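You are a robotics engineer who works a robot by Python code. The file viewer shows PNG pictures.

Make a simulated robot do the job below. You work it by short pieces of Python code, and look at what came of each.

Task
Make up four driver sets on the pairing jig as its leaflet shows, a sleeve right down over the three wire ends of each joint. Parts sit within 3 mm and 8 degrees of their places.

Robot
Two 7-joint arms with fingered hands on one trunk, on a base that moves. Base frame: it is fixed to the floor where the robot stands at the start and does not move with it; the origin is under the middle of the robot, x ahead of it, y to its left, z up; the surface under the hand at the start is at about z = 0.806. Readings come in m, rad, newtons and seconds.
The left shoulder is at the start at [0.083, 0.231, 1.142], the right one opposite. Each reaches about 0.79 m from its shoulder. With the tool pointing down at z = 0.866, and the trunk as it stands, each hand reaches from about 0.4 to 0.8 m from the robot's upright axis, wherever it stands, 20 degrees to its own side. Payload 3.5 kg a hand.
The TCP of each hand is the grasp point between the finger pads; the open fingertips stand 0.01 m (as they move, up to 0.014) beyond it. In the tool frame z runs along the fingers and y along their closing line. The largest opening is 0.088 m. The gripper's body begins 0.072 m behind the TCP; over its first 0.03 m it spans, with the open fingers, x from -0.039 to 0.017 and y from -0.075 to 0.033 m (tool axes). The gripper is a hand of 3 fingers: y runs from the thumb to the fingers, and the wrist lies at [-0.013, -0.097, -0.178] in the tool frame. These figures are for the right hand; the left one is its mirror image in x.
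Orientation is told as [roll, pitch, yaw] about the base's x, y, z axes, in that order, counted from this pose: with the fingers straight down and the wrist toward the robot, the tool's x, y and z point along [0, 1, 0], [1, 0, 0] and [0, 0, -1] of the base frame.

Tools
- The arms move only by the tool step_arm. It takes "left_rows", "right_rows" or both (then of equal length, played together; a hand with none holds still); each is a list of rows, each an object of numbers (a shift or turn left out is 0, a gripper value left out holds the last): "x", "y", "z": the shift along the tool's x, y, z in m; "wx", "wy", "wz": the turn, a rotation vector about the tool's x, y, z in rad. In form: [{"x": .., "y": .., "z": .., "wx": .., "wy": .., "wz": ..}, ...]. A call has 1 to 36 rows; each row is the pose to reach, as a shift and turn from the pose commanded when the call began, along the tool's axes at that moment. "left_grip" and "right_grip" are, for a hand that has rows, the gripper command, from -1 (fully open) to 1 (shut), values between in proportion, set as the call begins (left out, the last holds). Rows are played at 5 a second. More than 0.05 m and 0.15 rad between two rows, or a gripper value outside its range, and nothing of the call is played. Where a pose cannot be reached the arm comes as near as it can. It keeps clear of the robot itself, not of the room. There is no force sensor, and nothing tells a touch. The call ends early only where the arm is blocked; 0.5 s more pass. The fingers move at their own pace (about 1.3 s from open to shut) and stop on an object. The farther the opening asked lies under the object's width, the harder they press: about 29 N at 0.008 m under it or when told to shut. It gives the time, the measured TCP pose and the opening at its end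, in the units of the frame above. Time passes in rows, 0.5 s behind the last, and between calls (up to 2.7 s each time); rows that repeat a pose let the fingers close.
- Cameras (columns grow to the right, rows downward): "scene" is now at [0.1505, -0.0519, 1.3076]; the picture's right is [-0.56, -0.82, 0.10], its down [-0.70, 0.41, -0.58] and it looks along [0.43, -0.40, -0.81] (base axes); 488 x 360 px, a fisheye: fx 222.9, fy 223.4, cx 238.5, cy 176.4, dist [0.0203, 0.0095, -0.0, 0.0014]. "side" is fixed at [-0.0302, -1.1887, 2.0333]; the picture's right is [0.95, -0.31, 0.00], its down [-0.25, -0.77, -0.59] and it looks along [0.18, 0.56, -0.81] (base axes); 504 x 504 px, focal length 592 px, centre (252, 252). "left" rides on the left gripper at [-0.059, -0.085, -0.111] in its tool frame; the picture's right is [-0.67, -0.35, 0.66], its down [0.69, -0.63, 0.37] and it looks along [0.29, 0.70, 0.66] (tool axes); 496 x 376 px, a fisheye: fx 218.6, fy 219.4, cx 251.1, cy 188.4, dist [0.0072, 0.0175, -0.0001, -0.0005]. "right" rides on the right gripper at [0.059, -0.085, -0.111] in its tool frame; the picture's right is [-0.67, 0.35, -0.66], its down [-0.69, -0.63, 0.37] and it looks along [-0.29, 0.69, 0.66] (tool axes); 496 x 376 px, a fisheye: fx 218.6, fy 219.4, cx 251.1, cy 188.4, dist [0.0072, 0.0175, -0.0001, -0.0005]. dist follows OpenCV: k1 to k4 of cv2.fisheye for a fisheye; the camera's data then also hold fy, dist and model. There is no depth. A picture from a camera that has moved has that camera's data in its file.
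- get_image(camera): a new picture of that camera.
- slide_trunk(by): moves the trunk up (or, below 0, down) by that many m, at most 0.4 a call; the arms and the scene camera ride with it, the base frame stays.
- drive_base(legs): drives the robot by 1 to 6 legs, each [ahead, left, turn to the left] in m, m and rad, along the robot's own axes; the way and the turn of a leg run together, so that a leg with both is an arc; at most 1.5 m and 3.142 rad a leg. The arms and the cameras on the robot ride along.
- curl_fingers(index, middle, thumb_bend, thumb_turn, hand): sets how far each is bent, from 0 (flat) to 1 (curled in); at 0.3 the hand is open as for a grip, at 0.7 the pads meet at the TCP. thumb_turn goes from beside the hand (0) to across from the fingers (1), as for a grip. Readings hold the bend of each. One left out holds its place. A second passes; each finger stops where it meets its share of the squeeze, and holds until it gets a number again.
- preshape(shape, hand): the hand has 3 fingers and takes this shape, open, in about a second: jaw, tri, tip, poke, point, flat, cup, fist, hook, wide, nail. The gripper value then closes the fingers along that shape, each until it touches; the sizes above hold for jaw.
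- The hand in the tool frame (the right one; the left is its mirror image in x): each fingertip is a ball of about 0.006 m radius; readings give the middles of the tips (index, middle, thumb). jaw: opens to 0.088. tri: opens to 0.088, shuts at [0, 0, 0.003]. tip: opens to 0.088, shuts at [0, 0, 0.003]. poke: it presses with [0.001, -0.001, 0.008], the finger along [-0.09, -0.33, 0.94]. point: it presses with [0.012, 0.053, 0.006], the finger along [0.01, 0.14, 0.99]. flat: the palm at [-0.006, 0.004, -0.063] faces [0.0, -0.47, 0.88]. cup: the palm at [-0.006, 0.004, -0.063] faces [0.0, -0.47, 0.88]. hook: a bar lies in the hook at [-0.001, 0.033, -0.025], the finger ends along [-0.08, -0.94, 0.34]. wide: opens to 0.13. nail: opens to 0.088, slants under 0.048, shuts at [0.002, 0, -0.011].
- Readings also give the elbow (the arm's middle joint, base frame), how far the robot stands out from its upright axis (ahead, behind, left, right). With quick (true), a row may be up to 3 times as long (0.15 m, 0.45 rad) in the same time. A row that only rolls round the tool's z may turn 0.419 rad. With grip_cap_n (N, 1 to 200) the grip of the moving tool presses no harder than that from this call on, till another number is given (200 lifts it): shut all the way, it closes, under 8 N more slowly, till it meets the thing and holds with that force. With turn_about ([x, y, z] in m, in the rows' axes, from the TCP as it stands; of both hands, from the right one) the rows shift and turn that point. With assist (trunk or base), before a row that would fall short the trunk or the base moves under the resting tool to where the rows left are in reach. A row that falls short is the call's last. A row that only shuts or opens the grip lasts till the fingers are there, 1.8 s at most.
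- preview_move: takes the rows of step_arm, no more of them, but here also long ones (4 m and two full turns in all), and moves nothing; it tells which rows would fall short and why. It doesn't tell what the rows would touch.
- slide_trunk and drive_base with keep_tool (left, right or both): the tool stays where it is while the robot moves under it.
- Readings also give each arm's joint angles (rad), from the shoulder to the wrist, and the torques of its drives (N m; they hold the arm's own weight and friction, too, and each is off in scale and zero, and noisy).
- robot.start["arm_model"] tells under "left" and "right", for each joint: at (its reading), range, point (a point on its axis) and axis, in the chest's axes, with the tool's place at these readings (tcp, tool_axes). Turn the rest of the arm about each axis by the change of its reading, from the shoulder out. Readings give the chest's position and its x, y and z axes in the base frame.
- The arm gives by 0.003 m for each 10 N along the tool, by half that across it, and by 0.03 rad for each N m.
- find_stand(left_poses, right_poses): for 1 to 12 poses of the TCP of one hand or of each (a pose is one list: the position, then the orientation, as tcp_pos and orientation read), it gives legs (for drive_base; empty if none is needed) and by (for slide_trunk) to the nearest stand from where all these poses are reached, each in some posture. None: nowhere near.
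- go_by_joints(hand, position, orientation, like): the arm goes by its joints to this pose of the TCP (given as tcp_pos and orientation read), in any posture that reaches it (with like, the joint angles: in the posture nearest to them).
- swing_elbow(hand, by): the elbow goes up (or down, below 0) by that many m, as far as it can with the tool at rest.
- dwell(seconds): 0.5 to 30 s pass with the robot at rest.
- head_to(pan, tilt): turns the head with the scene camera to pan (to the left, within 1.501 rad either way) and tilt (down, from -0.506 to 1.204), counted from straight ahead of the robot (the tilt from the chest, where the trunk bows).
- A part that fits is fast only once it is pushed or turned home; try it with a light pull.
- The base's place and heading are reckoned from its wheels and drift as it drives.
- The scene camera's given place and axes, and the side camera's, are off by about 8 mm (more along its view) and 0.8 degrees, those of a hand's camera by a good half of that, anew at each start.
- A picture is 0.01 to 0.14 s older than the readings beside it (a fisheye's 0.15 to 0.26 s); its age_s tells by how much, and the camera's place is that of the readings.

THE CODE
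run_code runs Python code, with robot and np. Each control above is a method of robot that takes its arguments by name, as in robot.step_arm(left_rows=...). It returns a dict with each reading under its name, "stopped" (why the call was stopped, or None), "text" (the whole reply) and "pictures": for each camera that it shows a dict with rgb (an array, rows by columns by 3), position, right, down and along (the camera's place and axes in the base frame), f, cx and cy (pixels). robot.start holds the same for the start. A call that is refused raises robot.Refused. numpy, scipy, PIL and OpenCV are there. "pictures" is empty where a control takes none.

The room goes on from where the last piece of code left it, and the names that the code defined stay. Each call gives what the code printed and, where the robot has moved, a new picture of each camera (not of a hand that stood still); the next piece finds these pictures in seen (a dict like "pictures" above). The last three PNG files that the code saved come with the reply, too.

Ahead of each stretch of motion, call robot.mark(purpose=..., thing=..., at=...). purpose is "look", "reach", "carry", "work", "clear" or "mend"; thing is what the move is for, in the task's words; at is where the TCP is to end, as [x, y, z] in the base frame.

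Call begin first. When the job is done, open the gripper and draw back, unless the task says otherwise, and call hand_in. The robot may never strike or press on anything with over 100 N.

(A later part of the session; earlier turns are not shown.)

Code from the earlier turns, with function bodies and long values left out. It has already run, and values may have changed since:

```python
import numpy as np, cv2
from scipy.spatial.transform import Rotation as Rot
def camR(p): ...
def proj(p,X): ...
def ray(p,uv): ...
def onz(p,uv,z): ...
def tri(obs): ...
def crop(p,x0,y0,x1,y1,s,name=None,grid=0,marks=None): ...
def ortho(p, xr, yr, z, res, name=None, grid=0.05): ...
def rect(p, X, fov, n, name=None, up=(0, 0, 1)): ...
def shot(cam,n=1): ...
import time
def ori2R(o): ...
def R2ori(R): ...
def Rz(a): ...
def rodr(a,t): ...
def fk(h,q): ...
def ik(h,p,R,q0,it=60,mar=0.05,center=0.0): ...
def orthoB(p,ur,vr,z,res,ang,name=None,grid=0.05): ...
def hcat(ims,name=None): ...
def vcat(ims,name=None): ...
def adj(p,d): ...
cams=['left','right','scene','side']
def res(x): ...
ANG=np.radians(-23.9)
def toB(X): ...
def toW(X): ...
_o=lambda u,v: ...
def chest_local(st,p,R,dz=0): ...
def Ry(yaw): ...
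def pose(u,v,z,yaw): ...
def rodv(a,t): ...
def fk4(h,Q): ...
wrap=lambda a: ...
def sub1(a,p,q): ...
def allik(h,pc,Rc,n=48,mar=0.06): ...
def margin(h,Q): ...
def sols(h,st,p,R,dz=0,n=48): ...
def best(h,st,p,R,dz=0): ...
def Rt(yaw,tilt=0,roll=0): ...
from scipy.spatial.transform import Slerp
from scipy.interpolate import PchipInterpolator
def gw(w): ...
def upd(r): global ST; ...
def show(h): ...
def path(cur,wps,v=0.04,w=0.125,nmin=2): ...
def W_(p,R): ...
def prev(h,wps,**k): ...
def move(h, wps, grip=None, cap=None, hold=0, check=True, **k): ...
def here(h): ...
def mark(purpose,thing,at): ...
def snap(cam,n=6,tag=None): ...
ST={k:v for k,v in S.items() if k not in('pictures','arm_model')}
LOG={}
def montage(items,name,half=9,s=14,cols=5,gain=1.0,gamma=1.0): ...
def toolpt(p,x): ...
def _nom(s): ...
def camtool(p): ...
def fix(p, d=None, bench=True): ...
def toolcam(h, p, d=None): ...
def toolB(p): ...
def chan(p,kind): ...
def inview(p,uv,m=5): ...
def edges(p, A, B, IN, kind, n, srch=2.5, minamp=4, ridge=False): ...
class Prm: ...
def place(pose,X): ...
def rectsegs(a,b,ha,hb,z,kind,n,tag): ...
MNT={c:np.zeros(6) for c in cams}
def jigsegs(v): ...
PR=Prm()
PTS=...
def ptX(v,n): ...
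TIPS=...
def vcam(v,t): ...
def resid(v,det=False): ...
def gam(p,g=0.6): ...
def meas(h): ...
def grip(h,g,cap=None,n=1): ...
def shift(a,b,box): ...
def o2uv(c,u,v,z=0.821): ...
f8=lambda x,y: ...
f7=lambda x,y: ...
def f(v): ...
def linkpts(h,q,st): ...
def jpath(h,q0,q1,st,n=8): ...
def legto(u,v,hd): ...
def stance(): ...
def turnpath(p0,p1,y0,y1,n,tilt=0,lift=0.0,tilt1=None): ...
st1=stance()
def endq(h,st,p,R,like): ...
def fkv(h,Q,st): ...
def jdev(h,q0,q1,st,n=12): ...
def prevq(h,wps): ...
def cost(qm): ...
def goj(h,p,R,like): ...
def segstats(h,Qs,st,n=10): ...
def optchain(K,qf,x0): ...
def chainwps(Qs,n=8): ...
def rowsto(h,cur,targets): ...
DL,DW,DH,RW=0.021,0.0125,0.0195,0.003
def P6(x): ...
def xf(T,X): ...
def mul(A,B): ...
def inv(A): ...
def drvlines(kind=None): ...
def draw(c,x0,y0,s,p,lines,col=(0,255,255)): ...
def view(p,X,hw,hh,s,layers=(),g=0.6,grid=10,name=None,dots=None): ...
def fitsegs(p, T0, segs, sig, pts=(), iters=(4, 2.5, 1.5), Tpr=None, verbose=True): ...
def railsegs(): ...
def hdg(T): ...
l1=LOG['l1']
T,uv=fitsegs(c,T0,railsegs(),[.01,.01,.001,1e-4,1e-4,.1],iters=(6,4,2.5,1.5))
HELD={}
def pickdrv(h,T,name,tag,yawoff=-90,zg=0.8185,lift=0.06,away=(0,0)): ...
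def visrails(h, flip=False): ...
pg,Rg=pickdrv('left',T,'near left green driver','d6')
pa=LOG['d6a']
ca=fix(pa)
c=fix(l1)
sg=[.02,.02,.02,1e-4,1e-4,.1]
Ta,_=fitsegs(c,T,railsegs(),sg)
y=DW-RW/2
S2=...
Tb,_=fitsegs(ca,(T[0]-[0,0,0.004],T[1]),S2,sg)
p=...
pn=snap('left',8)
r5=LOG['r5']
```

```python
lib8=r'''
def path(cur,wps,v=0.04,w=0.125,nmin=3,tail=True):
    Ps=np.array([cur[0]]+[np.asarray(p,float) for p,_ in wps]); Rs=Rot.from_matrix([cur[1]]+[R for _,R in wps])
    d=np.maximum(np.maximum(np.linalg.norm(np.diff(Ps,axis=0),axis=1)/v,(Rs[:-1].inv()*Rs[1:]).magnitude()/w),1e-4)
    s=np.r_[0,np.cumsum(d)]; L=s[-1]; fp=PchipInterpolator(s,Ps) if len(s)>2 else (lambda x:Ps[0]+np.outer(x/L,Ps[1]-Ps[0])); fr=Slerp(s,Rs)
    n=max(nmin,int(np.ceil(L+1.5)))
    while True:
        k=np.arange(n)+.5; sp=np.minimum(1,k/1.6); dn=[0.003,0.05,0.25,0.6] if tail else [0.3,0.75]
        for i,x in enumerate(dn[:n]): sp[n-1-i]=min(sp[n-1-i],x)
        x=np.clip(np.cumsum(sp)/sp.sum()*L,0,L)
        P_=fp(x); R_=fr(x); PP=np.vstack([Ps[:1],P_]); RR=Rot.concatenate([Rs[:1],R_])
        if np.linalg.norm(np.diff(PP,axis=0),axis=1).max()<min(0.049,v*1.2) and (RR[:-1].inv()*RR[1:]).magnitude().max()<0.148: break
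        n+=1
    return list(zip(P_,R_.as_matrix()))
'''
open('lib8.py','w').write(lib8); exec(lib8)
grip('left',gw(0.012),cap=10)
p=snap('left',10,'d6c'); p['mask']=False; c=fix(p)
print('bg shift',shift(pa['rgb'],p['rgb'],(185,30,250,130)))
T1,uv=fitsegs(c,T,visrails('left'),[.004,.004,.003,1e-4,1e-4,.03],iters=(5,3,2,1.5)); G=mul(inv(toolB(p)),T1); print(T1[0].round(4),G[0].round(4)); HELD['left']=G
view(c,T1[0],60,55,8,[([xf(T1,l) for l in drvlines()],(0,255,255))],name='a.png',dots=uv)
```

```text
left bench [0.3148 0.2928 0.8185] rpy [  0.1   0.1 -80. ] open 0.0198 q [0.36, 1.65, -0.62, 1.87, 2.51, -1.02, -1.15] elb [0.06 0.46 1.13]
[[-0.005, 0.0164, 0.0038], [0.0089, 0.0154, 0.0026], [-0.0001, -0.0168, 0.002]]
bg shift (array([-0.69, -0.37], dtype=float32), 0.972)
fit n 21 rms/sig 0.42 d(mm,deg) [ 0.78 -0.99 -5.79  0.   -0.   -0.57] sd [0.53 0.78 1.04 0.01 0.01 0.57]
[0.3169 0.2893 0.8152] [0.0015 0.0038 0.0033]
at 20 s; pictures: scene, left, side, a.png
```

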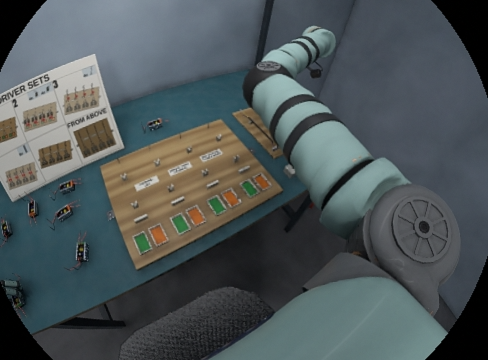

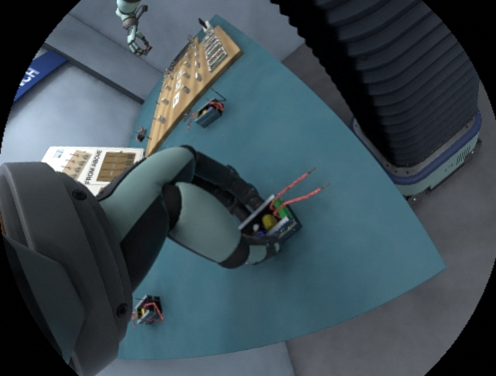

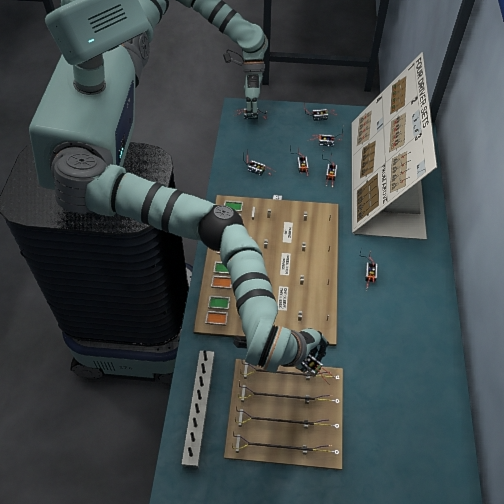

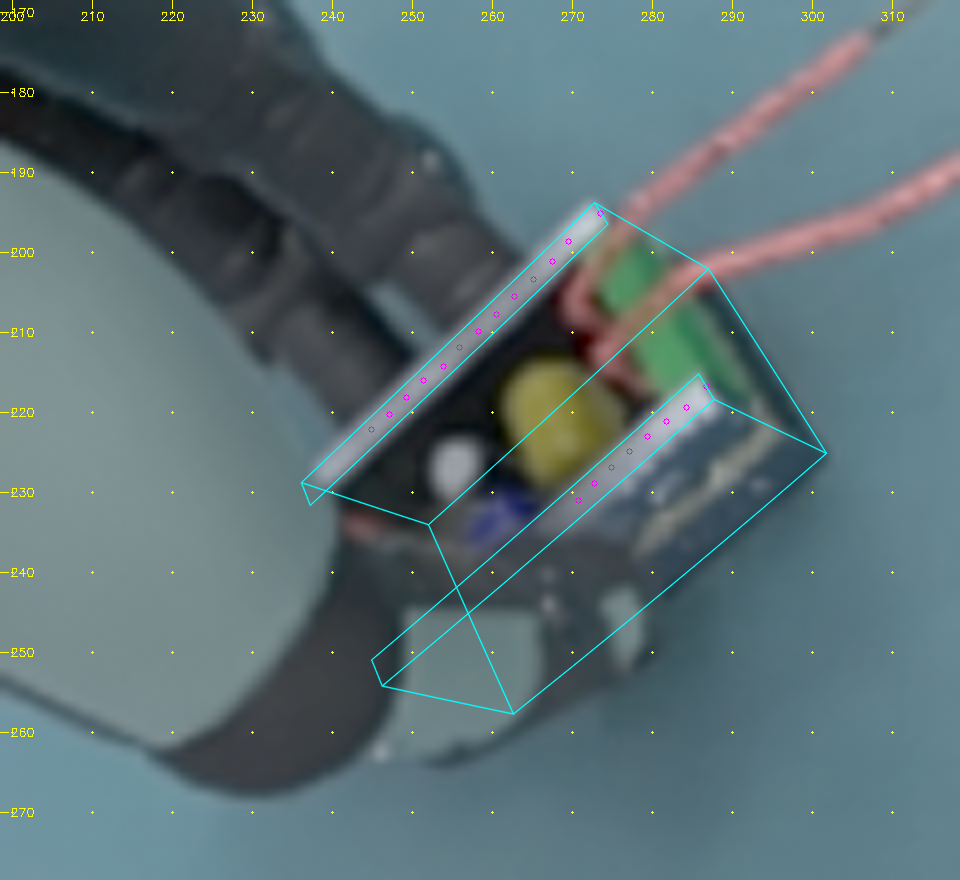

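```python
pg,Rg=here('left'); mark('carry','near left green driver',[0.31,0.15,0.89])
r=move('left',[(pg+[0,0,0.035],Rg),([0.31,0.25,0.888],Rt(-83)),([0.31,0.15,0.89],Rt(-88))],v=0.035)
pa=snap('left',8); r=upd(robot.dwell(seconds=0.5)); pb=snap('left',10,'d6d')
print(pa['age_s'],pb['age_s'],pa['position'],pb['position'])
for box in[(300,150,380,260),(240,40,330,130),(255,190,300,235)]: print(shift(pa['rgb'],pb['rgb'],box))
crop(pb,0,0,496,376,2,'a.png',grid=20); print(ST['left_fingertips'],ST['left_opening'])
```

```text
left bench [0.3092 0.1508 0.8902] rpy [ -0.4   0.  -88.1] open 0.0205 q [0.71, 1.49, -0.66, 2.2, 2.23, -1.15, -0.52] elb [0.11 0.45 1.1 ]
0.197 0.208 [0.3213 0.1132 1.0011] [0.3213 0.1134 1.0011]
(array([ 0.12, -0.03], dtype=float32), 0.997)
(array([ 0.15, -0.01], dtype=float32), 0.998)
(array([-0.02, -0.02], dtype=float32), 0.992)
[[-0.0054, 0.0148, 0.003], [0.0089, 0.0154, 0.0026], [-0.0001, -0.0168, 0.002]] 0.0205
at 23 s; pictures: scene, left, side, a.png
```

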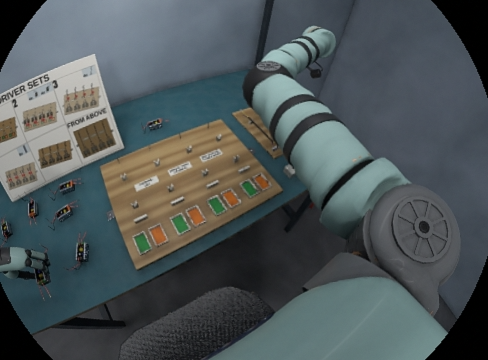

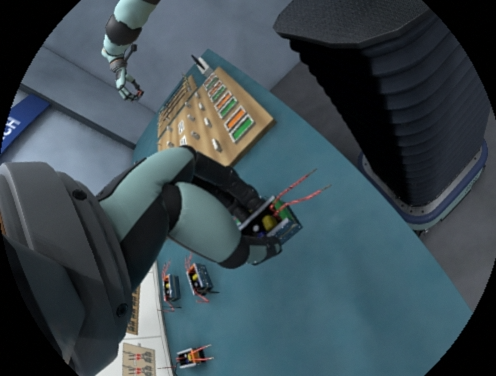

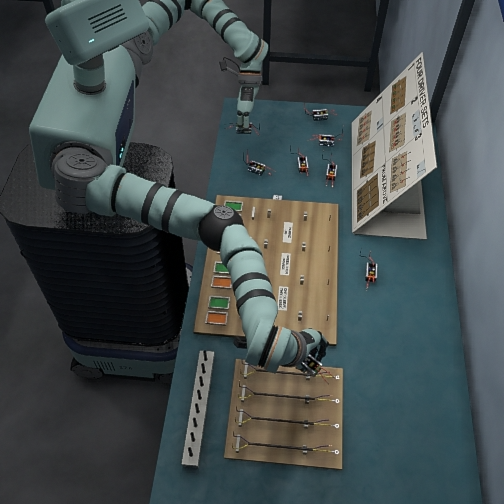

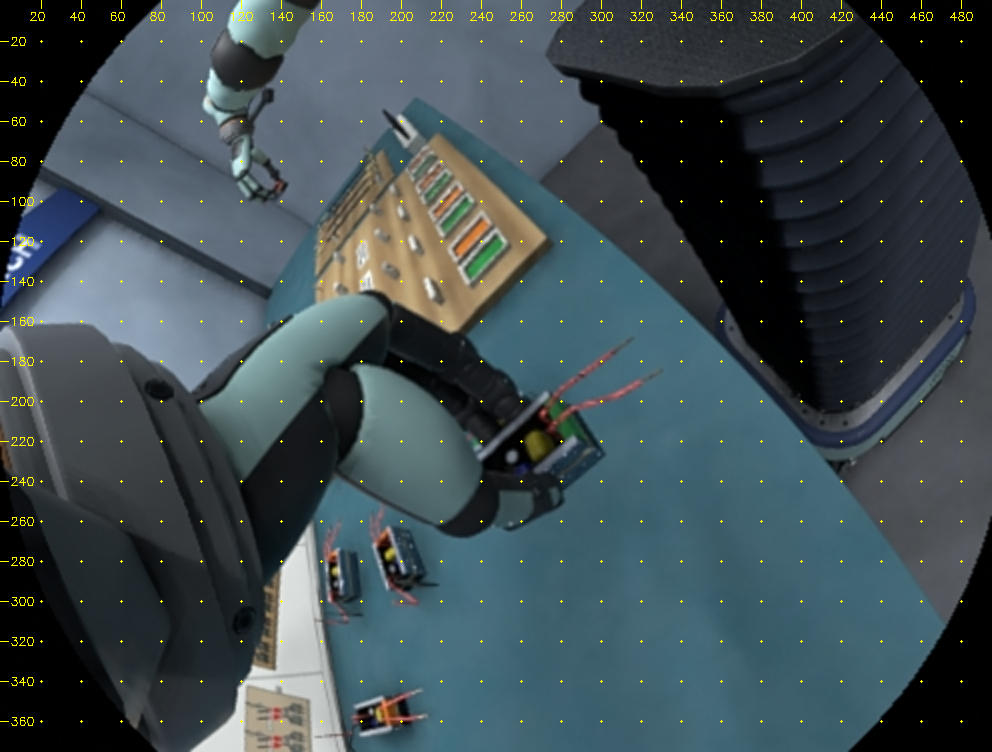

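```python
tg=np.array([0.305,-0.279,0.866])
mark('carry','near left green driver',tg-[0,0,0.036])
print(prevq('left',[([0.305,-0.1,0.888],Rt(-90)),(tg,Rt(-90)),(tg-[0,0,0.04],Rt(-90))]))
r=move('left',[([0.305,-0.1,0.888],Rt(-90)),(tg,Rt(-90))])
p=snap('left',12,'n5a'); crop(p,0,0,496,376,2,'a.png',grid=20)
c=fix(p); ortho(gam(c,0.8),(0.25,0.42),(-0.36,-0.14),0.8136,0.00018,'b.png',grid=0.01)
```

```text
(17, 17, 'every row is in reach')
left bench [ 0.3077 -0.2805  0.8654] rpy [  0.3   0.2 -90.1] open 0.0205 q [1.39, 0.15, -1.16, 1.57, 1.5, -1.25, 0.39] elb [0.3  0.1  1.02]
at 26 s; pictures: scene, left, side, a.png, b.png
```

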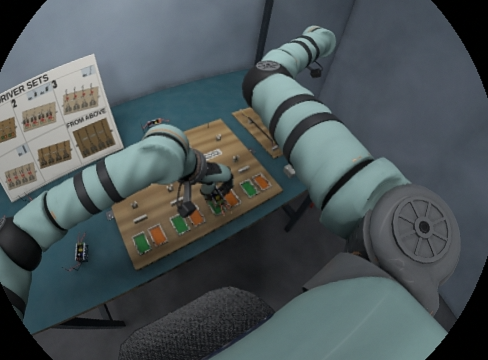

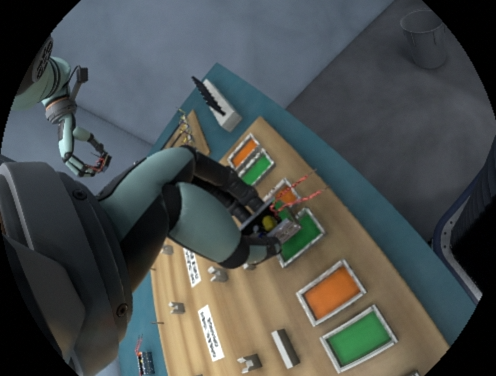

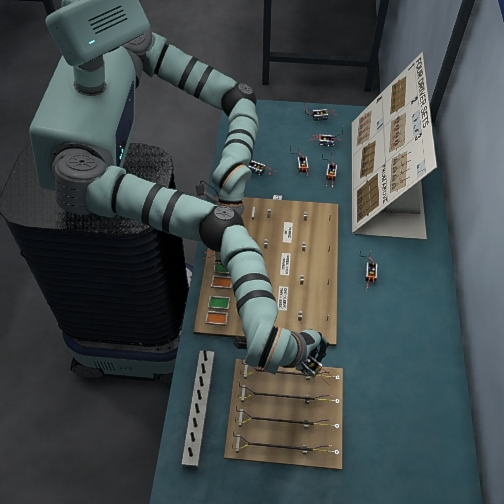

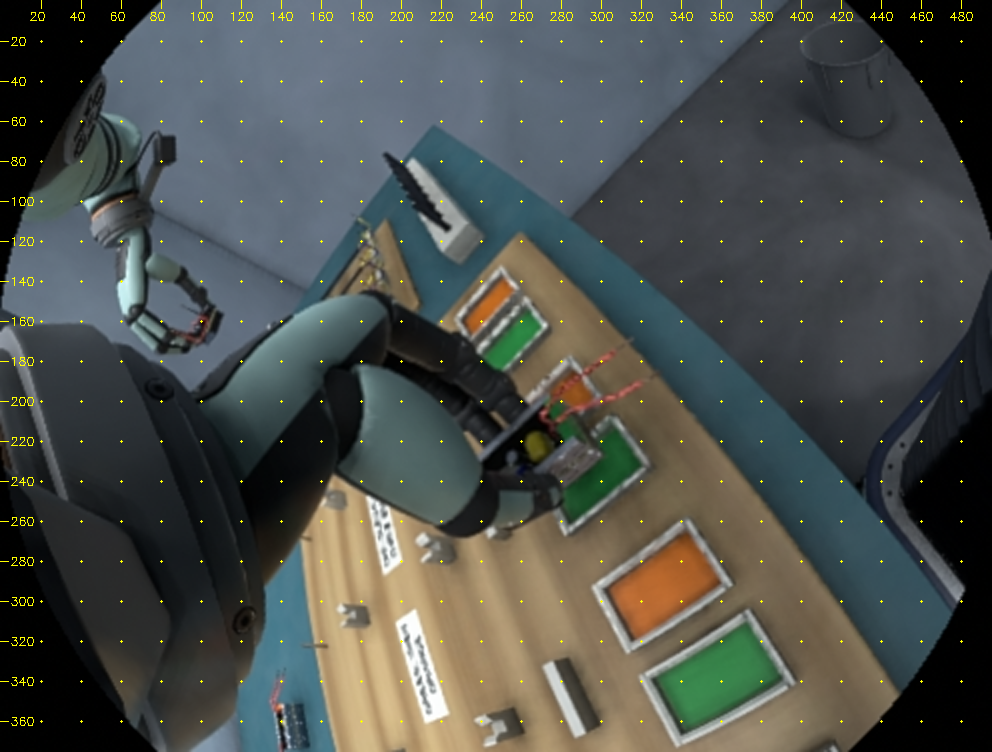

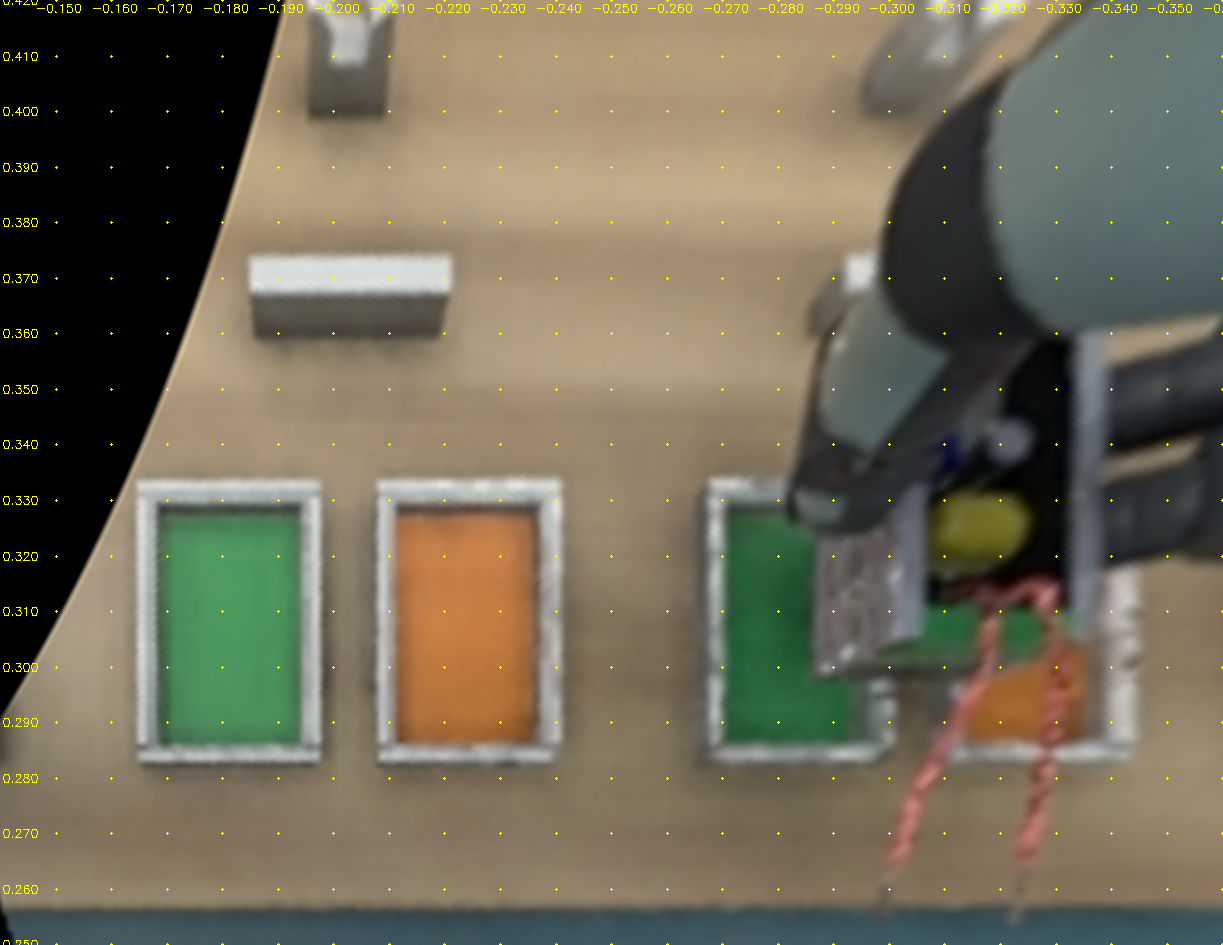

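```python
ortho(gam(c,0.9),(0.275,0.34),(-0.25,-0.155),0.8136,0.00008,'a.png',grid=0.01)
crop(gam(p,0.7),235,180,335,275,11,'b.png',grid=10)
crop(gam(p,0.8),30,90,125,185,9,'c.png',grid=10)
print(c['position'])
```

```text
[ 0.24811857 -0.19328421  0.98063448]
at 26 s; pictures: a.png, b.png, c.png
```

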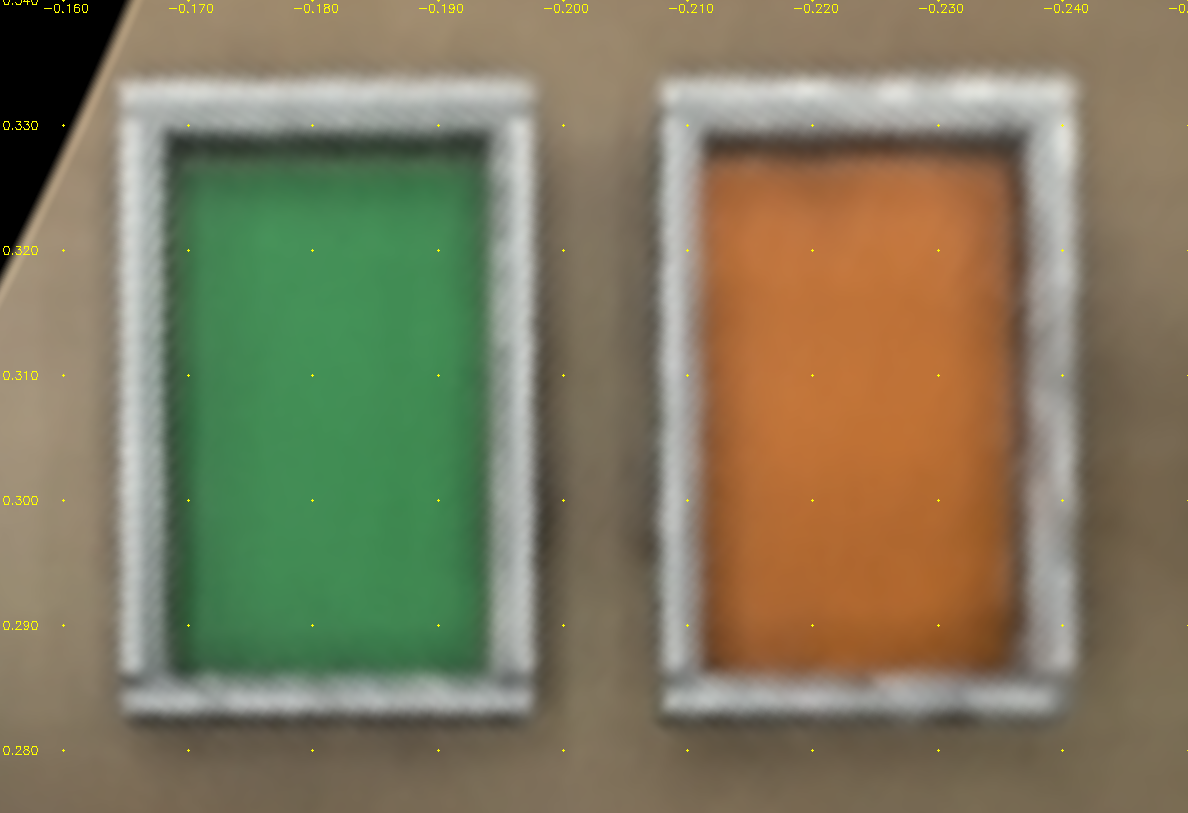

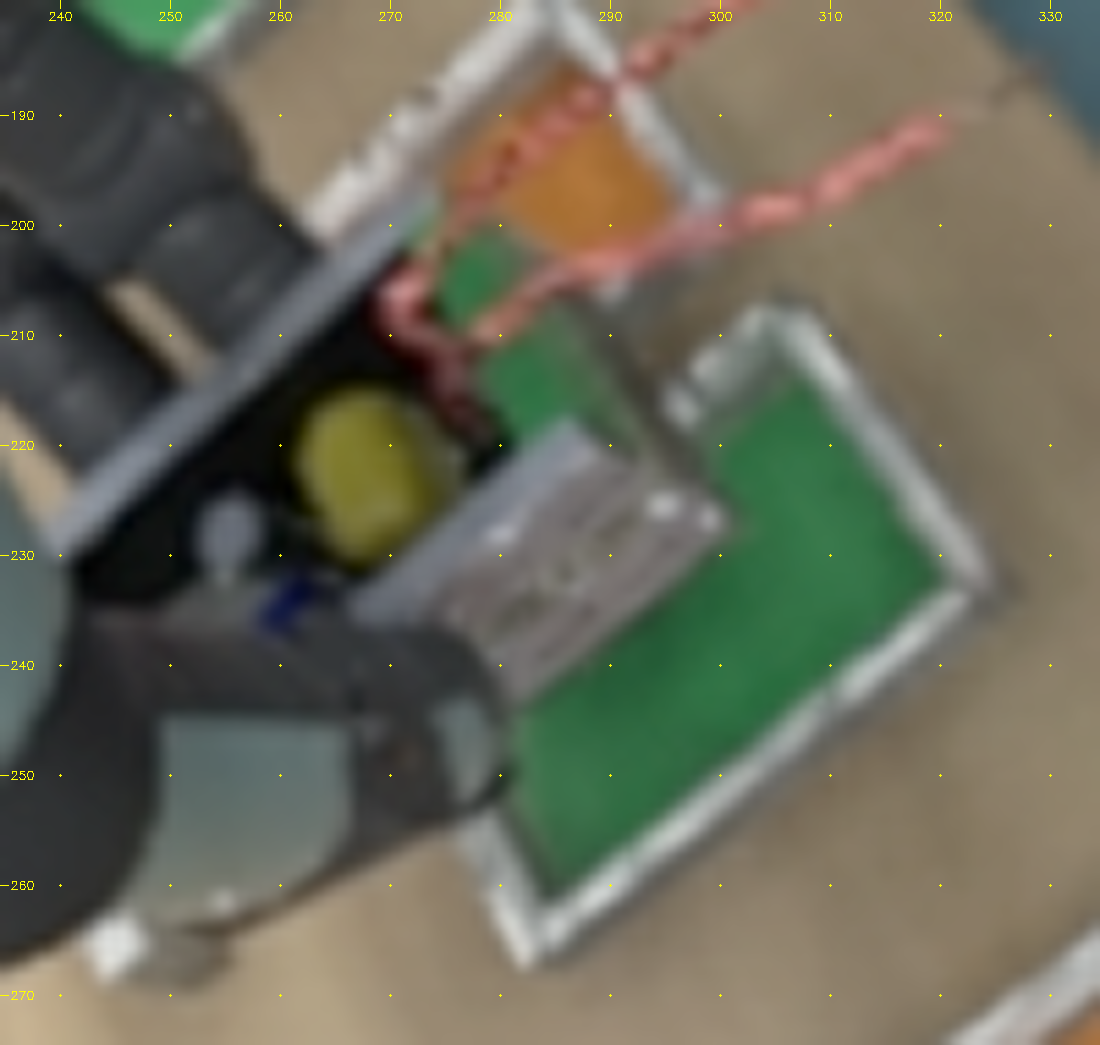

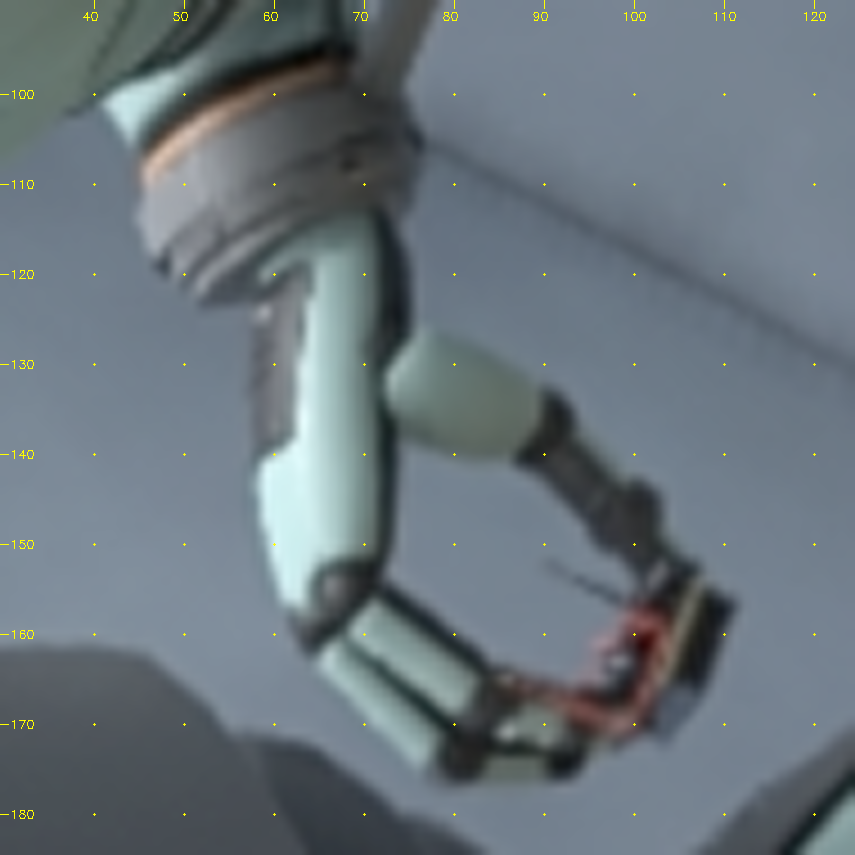

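```python
def jigsegs(v):
    P_=v['P'][0]; S_=[]
    for b in(P_,0,-P_): S_+=rectsegs(0,b,*v['lab'],0,'B',6,'lab')
    a1,a0,hb=v['brd']; S_+=rectsegs((a1+a0)/2,0,(a1-a0)/2,hb,0,'RB',16,'brd')
    an,db,ha,hb,hw=v['nest']; ar,ra,rb,hr=v['rest']
    for k in(1.5,.5,-.5,-1.5):
        for s in(1,-1): S_+=rectsegs(an,k*P_+s*db,ha,hb,hw,'B',5,'lab')
        S_+=rectsegs(ar,k*P_,ra,rb,hr,'B',2,'lab')
    return S_
def maskheld(p,uv):
    if not p.get('held'): return np.ones(len(uv),bool)
    x=uv[:,0] if p['cam']=='right' else 502-uv[:,0]
    poly=np.array([(195,232),(196,215),(165,190),(180,160),(232,185),(275,225),(250,275),(215,260)] if p['cam']=='left' else [(197,222),(205,160),(222,138),(272,126),(275,230),(250,275),(215,260)],np.float32)
    return np.array([cv2.pointPolygonTest(poly,(float(a),float(b)),False)<0 for a,b in zip(x,uv[:,1])])
def jigedges(c,v,srch,SG=None):
    SG=SG or jigsegs(v); L=[]
    for i,s in enumerate(SG):
        A,B,IN=[place(v['jig'],x) for x in s[:3]]
        if np.linalg.norm((A+B)/2-c['position'])>(0.45 if i>=16 and c['cam'] in('left','right') else 2): continue
        t,uv,nr=edges(c,A,B,IN,s[3],s[4],srch=srch); k=maskheld(c,uv)
        if k.any(): L.append((i,t[k],uv[k],nr[k]))
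    return L
PR.add('nest',[-0.1465,0.0213,0.0247,0.016,0.005],[.01,.003,.003,.003,.003]); PR.add('rest',[-0.0915,0.003,0.0165,0.012],[.01,.002,.003,.005])
PR.add('st1',np.zeros(3),[.01,.01,.02])
for t in['d6d','n5a','b_right','b_right2','r5','r4','d6c']: LOG[t]['held']=True
for t in LOG: LOG[t]['mask']=True
STN={t:('st1' if LOG[t]['st']['t']>12 else None) for t in LOG}
LAG=['r1','r2','b_right','b_right2','b_left','b_scene']
VIEWS=['s_right','r1','r2','s_left','s_scene','s_side','b_left','b_right','b_right2','b_scene','d6d','n5a','d6c']
for t in VIEWS:
    if 'bl'+t not in PR.v: PR.add('bl'+t,0.2,0.3)
    if t not in('s_scene','s_side'): PR.add('n'+t,PR.v.get('n'+t,np.zeros(6)),([.003]*3+[.006]*3) if t in('r1','r2','b_right2') else [.0006]*3+[.0012]*3,mu=np.zeros(6))
def stfix(c,s):
    q=dict(c); R=Rz(s[2]); o=np.array([0.3,-0.25,0]); q['position']=R@(c['position']-o)+o+[s[0],s[1],0]
    for k in['right','down','along']: q[k]=R@c[k]
    return q
def vcam(v,t):
    c=fix(LOG[t],v['m'+LOG[t]['cam']]+v.get('n'+t,0)); return stfix(c,v[STN[t]]) if STN[t] else c
TIPS=[x for x in TIPS if x[0] in('s_right','r1','s_left')]+[('l1',0,(253.5,194.8)),('l1',1,(241.6,206.5))]
PR.pr['mleft']=(np.zeros(6),PR.pr['mleft'][1])
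# first bring the new views in by hand-picked corners
PTS['FR']+=[('n5a',(259.8,115.3)),('d6d',(217,65.5))]; PTS['FL']+=[('d6d',(272.5,119.5)),('b_scene',(135,268)),('b_left',(378,346))]; PTS['BR']+=[('b_scene',(221,120)),('b_left',(421,99)),('b_right',(224,144)),('b_right2',(198,157))]; PTS['BL']+=[('b_scene',(100,166)),('b_left',(301,218))]
for t in VIEWS:
    for n in('FR','FL','BR','BL'):
        for o in PTS[n]:
            if o[0]==t and t[0]!='s' and t[0]!='r': print(t,n,(proj(vcam(PR.v,t),ptX(PR.v,n))-o[1]).round(1),end='; ')
t0=time.time(); PR.solve(resid,free=['st1']+['n'+t for t in['b_left','b_right','b_right2','b_scene','d6d','n5a']]); print(PR.v['st1'])
PTS={n:[o for o in L if o[0] in('s_right','r1','r2','s_left','s_scene','s_side')] for n,L in PTS.items()}
for it,sr in enumerate((3,1.8)):
    SG=jigsegs(PR.v)
    ED={t:[l for l in jigedges(vcam(PR.v,t),PR.v,sr if t[:2] not in('s_',) else 1.5,SG) if l[0]<16 or t in('n5a','d6d','b_left','s_right','b_right','r1')] for t in['s_right','r1','s_scene','s_side','b_left','b_right','b_right2','b_scene','d6d','n5a']}
    PR.solve(resid)
print(time.time()-t0)
for k in PR.v:
    if k[0]!='p' and k[:2]!='bl': print(k,PR.v[k].round(4),PR.sd[k].round(4))
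print({k:v for k,v in resid(PR.v,True).items() if k[0] in('edge','tip')})
```

```text
b_left FL [0.  2.4]; b_left BR [ 0.2 -2.5]; b_left BL [-1.7  0.9]; b_right BR [-1.4  2.4]; b_right2 BR [-0.6  0.2]; b_scene FL [1.6 3.5]; b_scene BR [ 0.3 -1.4]; b_scene BL [-0.6  0.7]; d6d FR [ 1.5 -1.6]; d6d FL [ 1.  -3.1]; n5a FR [ 2.3 -4.2]; [-0.00432399 -0.00208702  0.00107031]
20.24817132949829
mleft [-0.0025  0.0004 -0.006  -0.0052 -0.0039 -0.0032] [0.0004 0.0004 0.0009 0.0015 0.0015 0.0014]
mright [-0.0008  0.0038  0.0063  0.0011  0.0008  0.0015] [0.0004 0.0004 0.0013 0.0019 0.0016 0.0018]
mscene [ 0.0035  0.0032  0.0067  0.0057  0.011  -0.0123] [0.0012 0.0015 0.0011 0.0024 0.0018 0.0017]
mside [-0.0005 -0.0067  0.0082 -0.0076  0.0054  0.0101] [0.0033 0.003  0.0024 0.0019 0.0021 0.0022]
jig [ 4.548e-01 -2.520e-01  8.130e-01 -8.000e-04] [0.001  0.0007 0.0007 0.0019]
P [0.1001] [0.0001]
lab [0.0107 0.0325] [0.0001 0.0002]
brd [ 0.1292 -0.2011  0.2101] [0.0002 0.0003 0.0003]
ns_right [ 0.0005 -0.0003  0.      0.001  -0.0004  0.0019] [0.0006 0.0006 0.0005 0.0012 0.0011 0.0016]
nr1 [ 0.0005  0.0011  0.0004  0.0022 -0.0002  0.0021] [0.0007 0.0008 0.0007 0.0018 0.002  0.0017]
nr2 [-0.0003  0.0008 -0.0021  0.0009 -0.0015  0.0018] [0.0013 0.0013 0.0012 0.0043 0.005  0.0036]
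ns_left [ 0.0002  0.0003  0.0001 -0.001   0.0002  0.0002] [0.0006 0.0006 0.0006 0.0013 0.0011 0.0011]
nest [-0.1507  0.0211  0.0242  0.0158  0.0067] [0.0029 0.0001 0.0029 0.0001 0.0002]
rest [-0.0943  0.0025  0.0164  0.012 ] [0.0002 0.0002 0.0001 0.0003]
st1 [-0.0012  0.0002 -0.0028] [0.0007 0.0007 0.0016]
nb_left [-0.0003 -0.0002  0.0006  0.0002  0.0003 -0.0005] [0.0005 0.0005 0.0006 0.001  0.001  0.001 ]
nb_right [-0.0004  0.0005  0.0003 -0.0013  0.0003 -0.0019] [0.0005 0.0006 0.0006 0.0014 0.0011 0.0016]
nb_right2 [-0.0013 -0.0012 -0.001   0.0009  0.0049 -0.0011] [0.0012 0.0008 0.001  0.0025 0.003  0.0021]
nb_scene [ 0.     -0.0001 -0.0001  0.0003  0.0009 -0.0017] [0.0005 0.0005 0.0005 0.0009 0.001  0.0014]
nd6d [-0.0001  0.0001 -0.0002  0.0011 -0.0025 -0.0002] [0.0005 0.0005 0.0006 0.0012 0.0015 0.0011]
nn5a [ 0.0001 -0.0011 -0.0007 -0.0002  0.0008  0.0002] [0.0004 0.0007 0.0006 0.001  0.0011 0.001 ]
nd6c [0. 0. 0. 0. 0. 0.] [0.0006 0.0006 0.0006 0.0012 0.0012 0.0012]
{('tip', 's_right', 0): [0.2, -0.1], ('tip', 's_right', 1): [0.3, -0.4], ('tip', 'r1', 0): [-0.2, 0.3], ('tip', 'r1', 1): [-0.3, 0.0], ('tip', 's_left', 0): [0.2, -0.3], ('tip', 's_left', 1): [0.4, 0.2], ('tip', 'l1', 0): [-0.6, -0.1], ('tip', 'l1', 1): [-0.0, 0.7], ('edge', 's_right'): (184, 0.24), ('edge', 'r1'): (104, 0.26), ('edge', 's_scene'): (130, 0.2), ('edge', 's_side'): (135, 0.28), ('edge', 'b_left'): (213, 0.12), ('edge', 'b_right'): (64, 0.17), ('edge', 'b_right2'): (86, 0.15), ('edge', 'b_scene'): (136, 0.2), ('edge', 'd6d'): (85, 0.18), ('edge', 'n5a'): (97, 0.18)}
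at 26 s; pictures: none, as the robot has not moved
```

```python
for it in range(1):
    SG=jigsegs(PR.v)
    ED={t:[l for l in jigedges(vcam(PR.v,t),PR.v,1.5,SG) if l[0]<16 or t in('n5a','d6d','b_left','s_right','b_right','r1')] for t in ED}
    PR.solve(resid)
for k in['mleft','mright','jig','P','nest','rest','st1']: print(k,PR.v[k].round(4),PR.sd[k].round(4))
for c in cams: MNT[c]=PR.v['m'+c].copy()
c=vcam(PR.v,'n5a'); SG=jigsegs(PR.v)
view(c,[0.32,-0.235,0.815],95,95,6,[([[place(PR.v['jig'],s[0]),place(PR.v['jig'],s[1])] for s in SG],(0,255,255))],g=0.8,name='a.png',dots=np.vstack([l[2] for l in ED['n5a']]))
# free fits of the rails in tool axes
for t,h,G0 in[('d6c','left',(np.array([0,0,-0.002]),Rz(0)@np.diag([1,-1,-1.]))),('d6d','left',(np.array([0,0,-0.002]),np.diag([1,-1,-1.]))),('n5a','left',(np.array([0,0,-0.002]),np.diag([1,-1,-1.]))),('r4','right',None),('r5','right',None),('b_right2','right',None)]:
    p=LOG[t]; p['mask']=False
    if G0 is None: G0=(np.array([0.002,0,-0.002]),Rt(77.2,-13).T@Rz(np.radians(167.2)))
    G,uv=fitsegs(toolcam(h,p),G0,visrails(h),[.01,.01,.01,.02,.02,.03],iters=(5,3,2,1.5)); print(t,G[0].round(4),np.round(np.mean([np.mean([x[1] for x in p['st'][h+'_fingertips'][:2]]),p['st'][h+'_fingertips'][2][1]]),4)); p['mask']=True
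```

```text
mleft [-0.0025  0.0005 -0.006  -0.0052 -0.0038 -0.0031] [0.0004 0.0004 0.0009 0.0015 0.0015 0.0014]
mright [-0.0008  0.0037  0.0061  0.0008  0.0008  0.0013] [0.0004 0.0004 0.0013 0.0019 0.0016 0.0018]
jig [ 0.4548 -0.2521  0.8129 -0.0009] [0.001  0.0007 0.0007 0.0019]
P [0.1001] [0.0001]
nest [-0.1508  0.0211  0.0243  0.0158  0.0066] [0.0002 0.0001 0.0001 0.0001 0.0002]
rest [-0.0943  0.0025  0.0164  0.0119] [0.0002 0.0001 0.0001 0.0003]
st1 [-0.0013  0.0002 -0.0031] [0.0007 0.0007 0.0016]
fit n 21 rms/sig 0.41 d(mm,deg) [1.32 3.27 4.82 0.12 0.2  0.39] sd [0.72 1.62 2.08 1.09 0.9  0.75]
d6c [0.0013 0.0033 0.0028] -0.0004
fit n 21 rms/sig 0.44 d(mm,deg) [ 1.52  2.04  4.27 -0.12  0.79  0.4 ] sd [0.71 1.57 2.03 1.09 0.99 0.79]
d6d [0.0015 0.002  0.0023] -0.0008
fit n 21 rms/sig 0.57 d(mm,deg) [2.41 4.1  7.2  0.2  0.45 0.73] sd [0.74 1.64 2.13 1.09 0.94 0.77]
n5a [0.0024 0.0041 0.0052] -0.0008
fit n 17 rms/sig 0.36 d(mm,deg) [1.76 2.72 0.46 0.12 0.26 0.75] sd [0.92 1.84 2.12 1.11 0.98 1.2 ]
r4 [ 0.0038  0.0027 -0.0015] -0.0004
fit n 16 rms/sig 0.85 d(mm,deg) [ 1.98  1.24 -0.33  0.13  0.67  1.52] sd [0.95 1.87 2.17 1.11 1.1  1.39]
r5 [ 0.004   0.0012 -0.0023] -0.0004
fit n 17 rms/sig 0.30 d(mm,deg) [ 1.06  2.4   1.35  0.07 -0.07  0.04] sd [0.91 1.78 2.09 1.1  0.96 1.15]
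b_right2 [ 0.0031  0.0024 -0.0006] -0.0004
at 26 s; pictures: a.png
```

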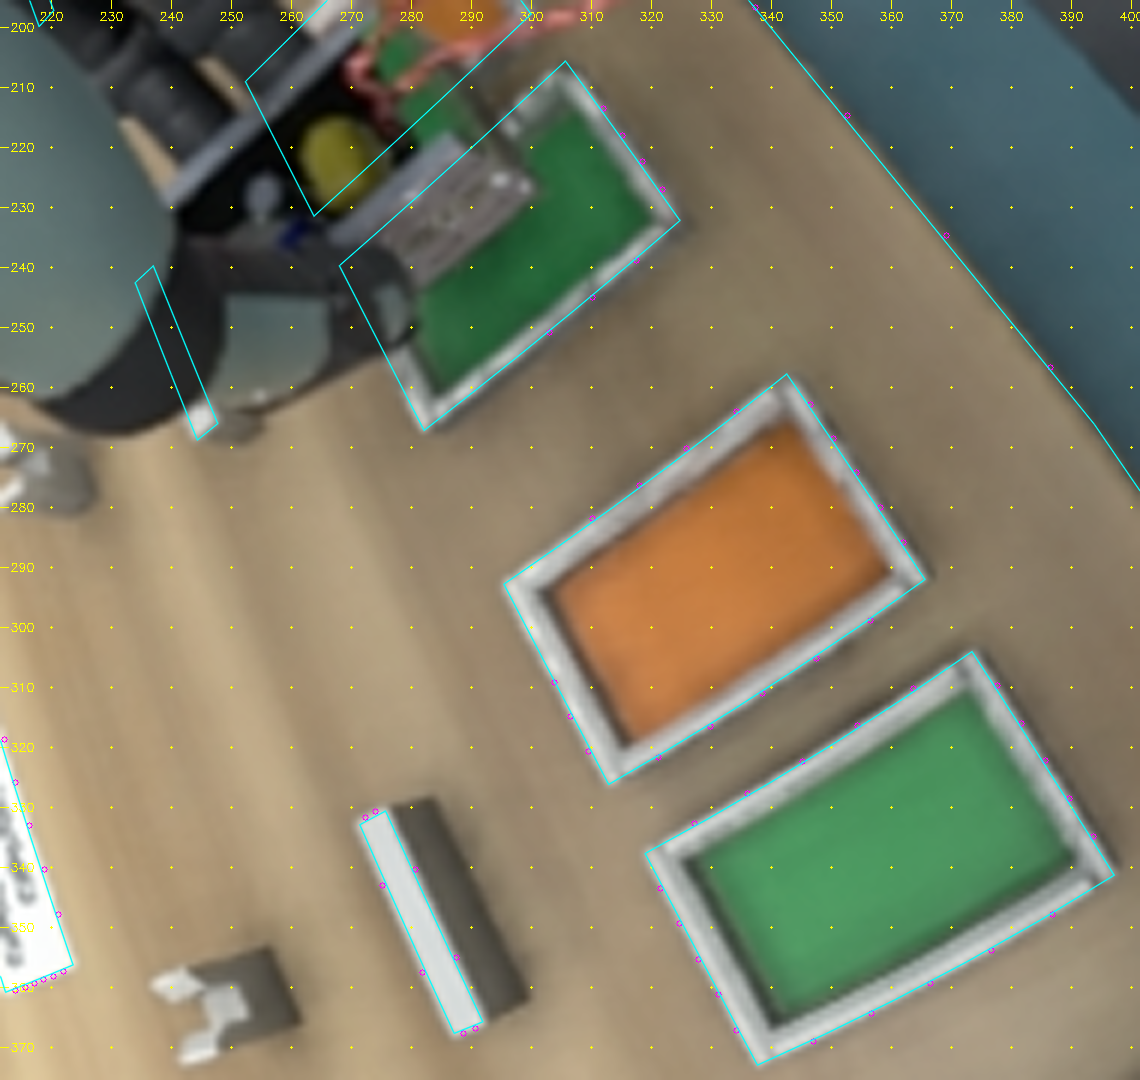

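```python
V={t:vcam(PR.v,t) if t in VIEWS else (stfix(fix(LOG[t]),PR.v['st1']) if STN[t] else fix(LOG[t])) for t in LOG}
ims=[]
for t in['r4','r5','r2']: ims.append(ortho(gam(V[t],0.8),(0.645,0.69),(-0.285,-0.225),0.823,0.00012,grid=0.01))
ims2=[]
for t in['d6a','l1']: ims2.append(ortho(gam(V[t],0.8),(0.28,0.345),(0.265,0.32),0.823,0.00012,grid=0.01))
ims2.append(ortho(gam(V['s_left'],0.8),(0.28,0.345),(0.265,0.32),0.823,0.00012,grid=0.01))
vcat([hcat(ims),hcat(ims2)],'a.png')
for t in['r4','r5','r2','d6a','l1']: print(t,V[t]['position'].round(4))
montage([(V['d6c'],(445,268),'d6c corner'),(V['s_scene'],(58,292),'scene corner'),(V['s_left'],(285,372),'s_left corner'),(V['d6d'],(273,121),'d6d FL'),(V['d6c'],(241,51),'d6c FL'),(V['b_right'],(224,143),'b_right BR'),(V['r5'],(158,42),'r5 BL'),(V['b_left'],(378,346),'b_left FL')],'b.png',cols=4,gamma=0.7)
```

```text
r4 [ 0.6661 -0.2731  0.9076]
r5 [ 0.6351 -0.2937  0.9941]
r2 [ 0.6586 -0.2728  0.9654]
d6a [0.2422 0.3701 0.9344]
l1 [0.2436 0.3669 1.0001]
at 26 s; pictures: a.png, b.png
```

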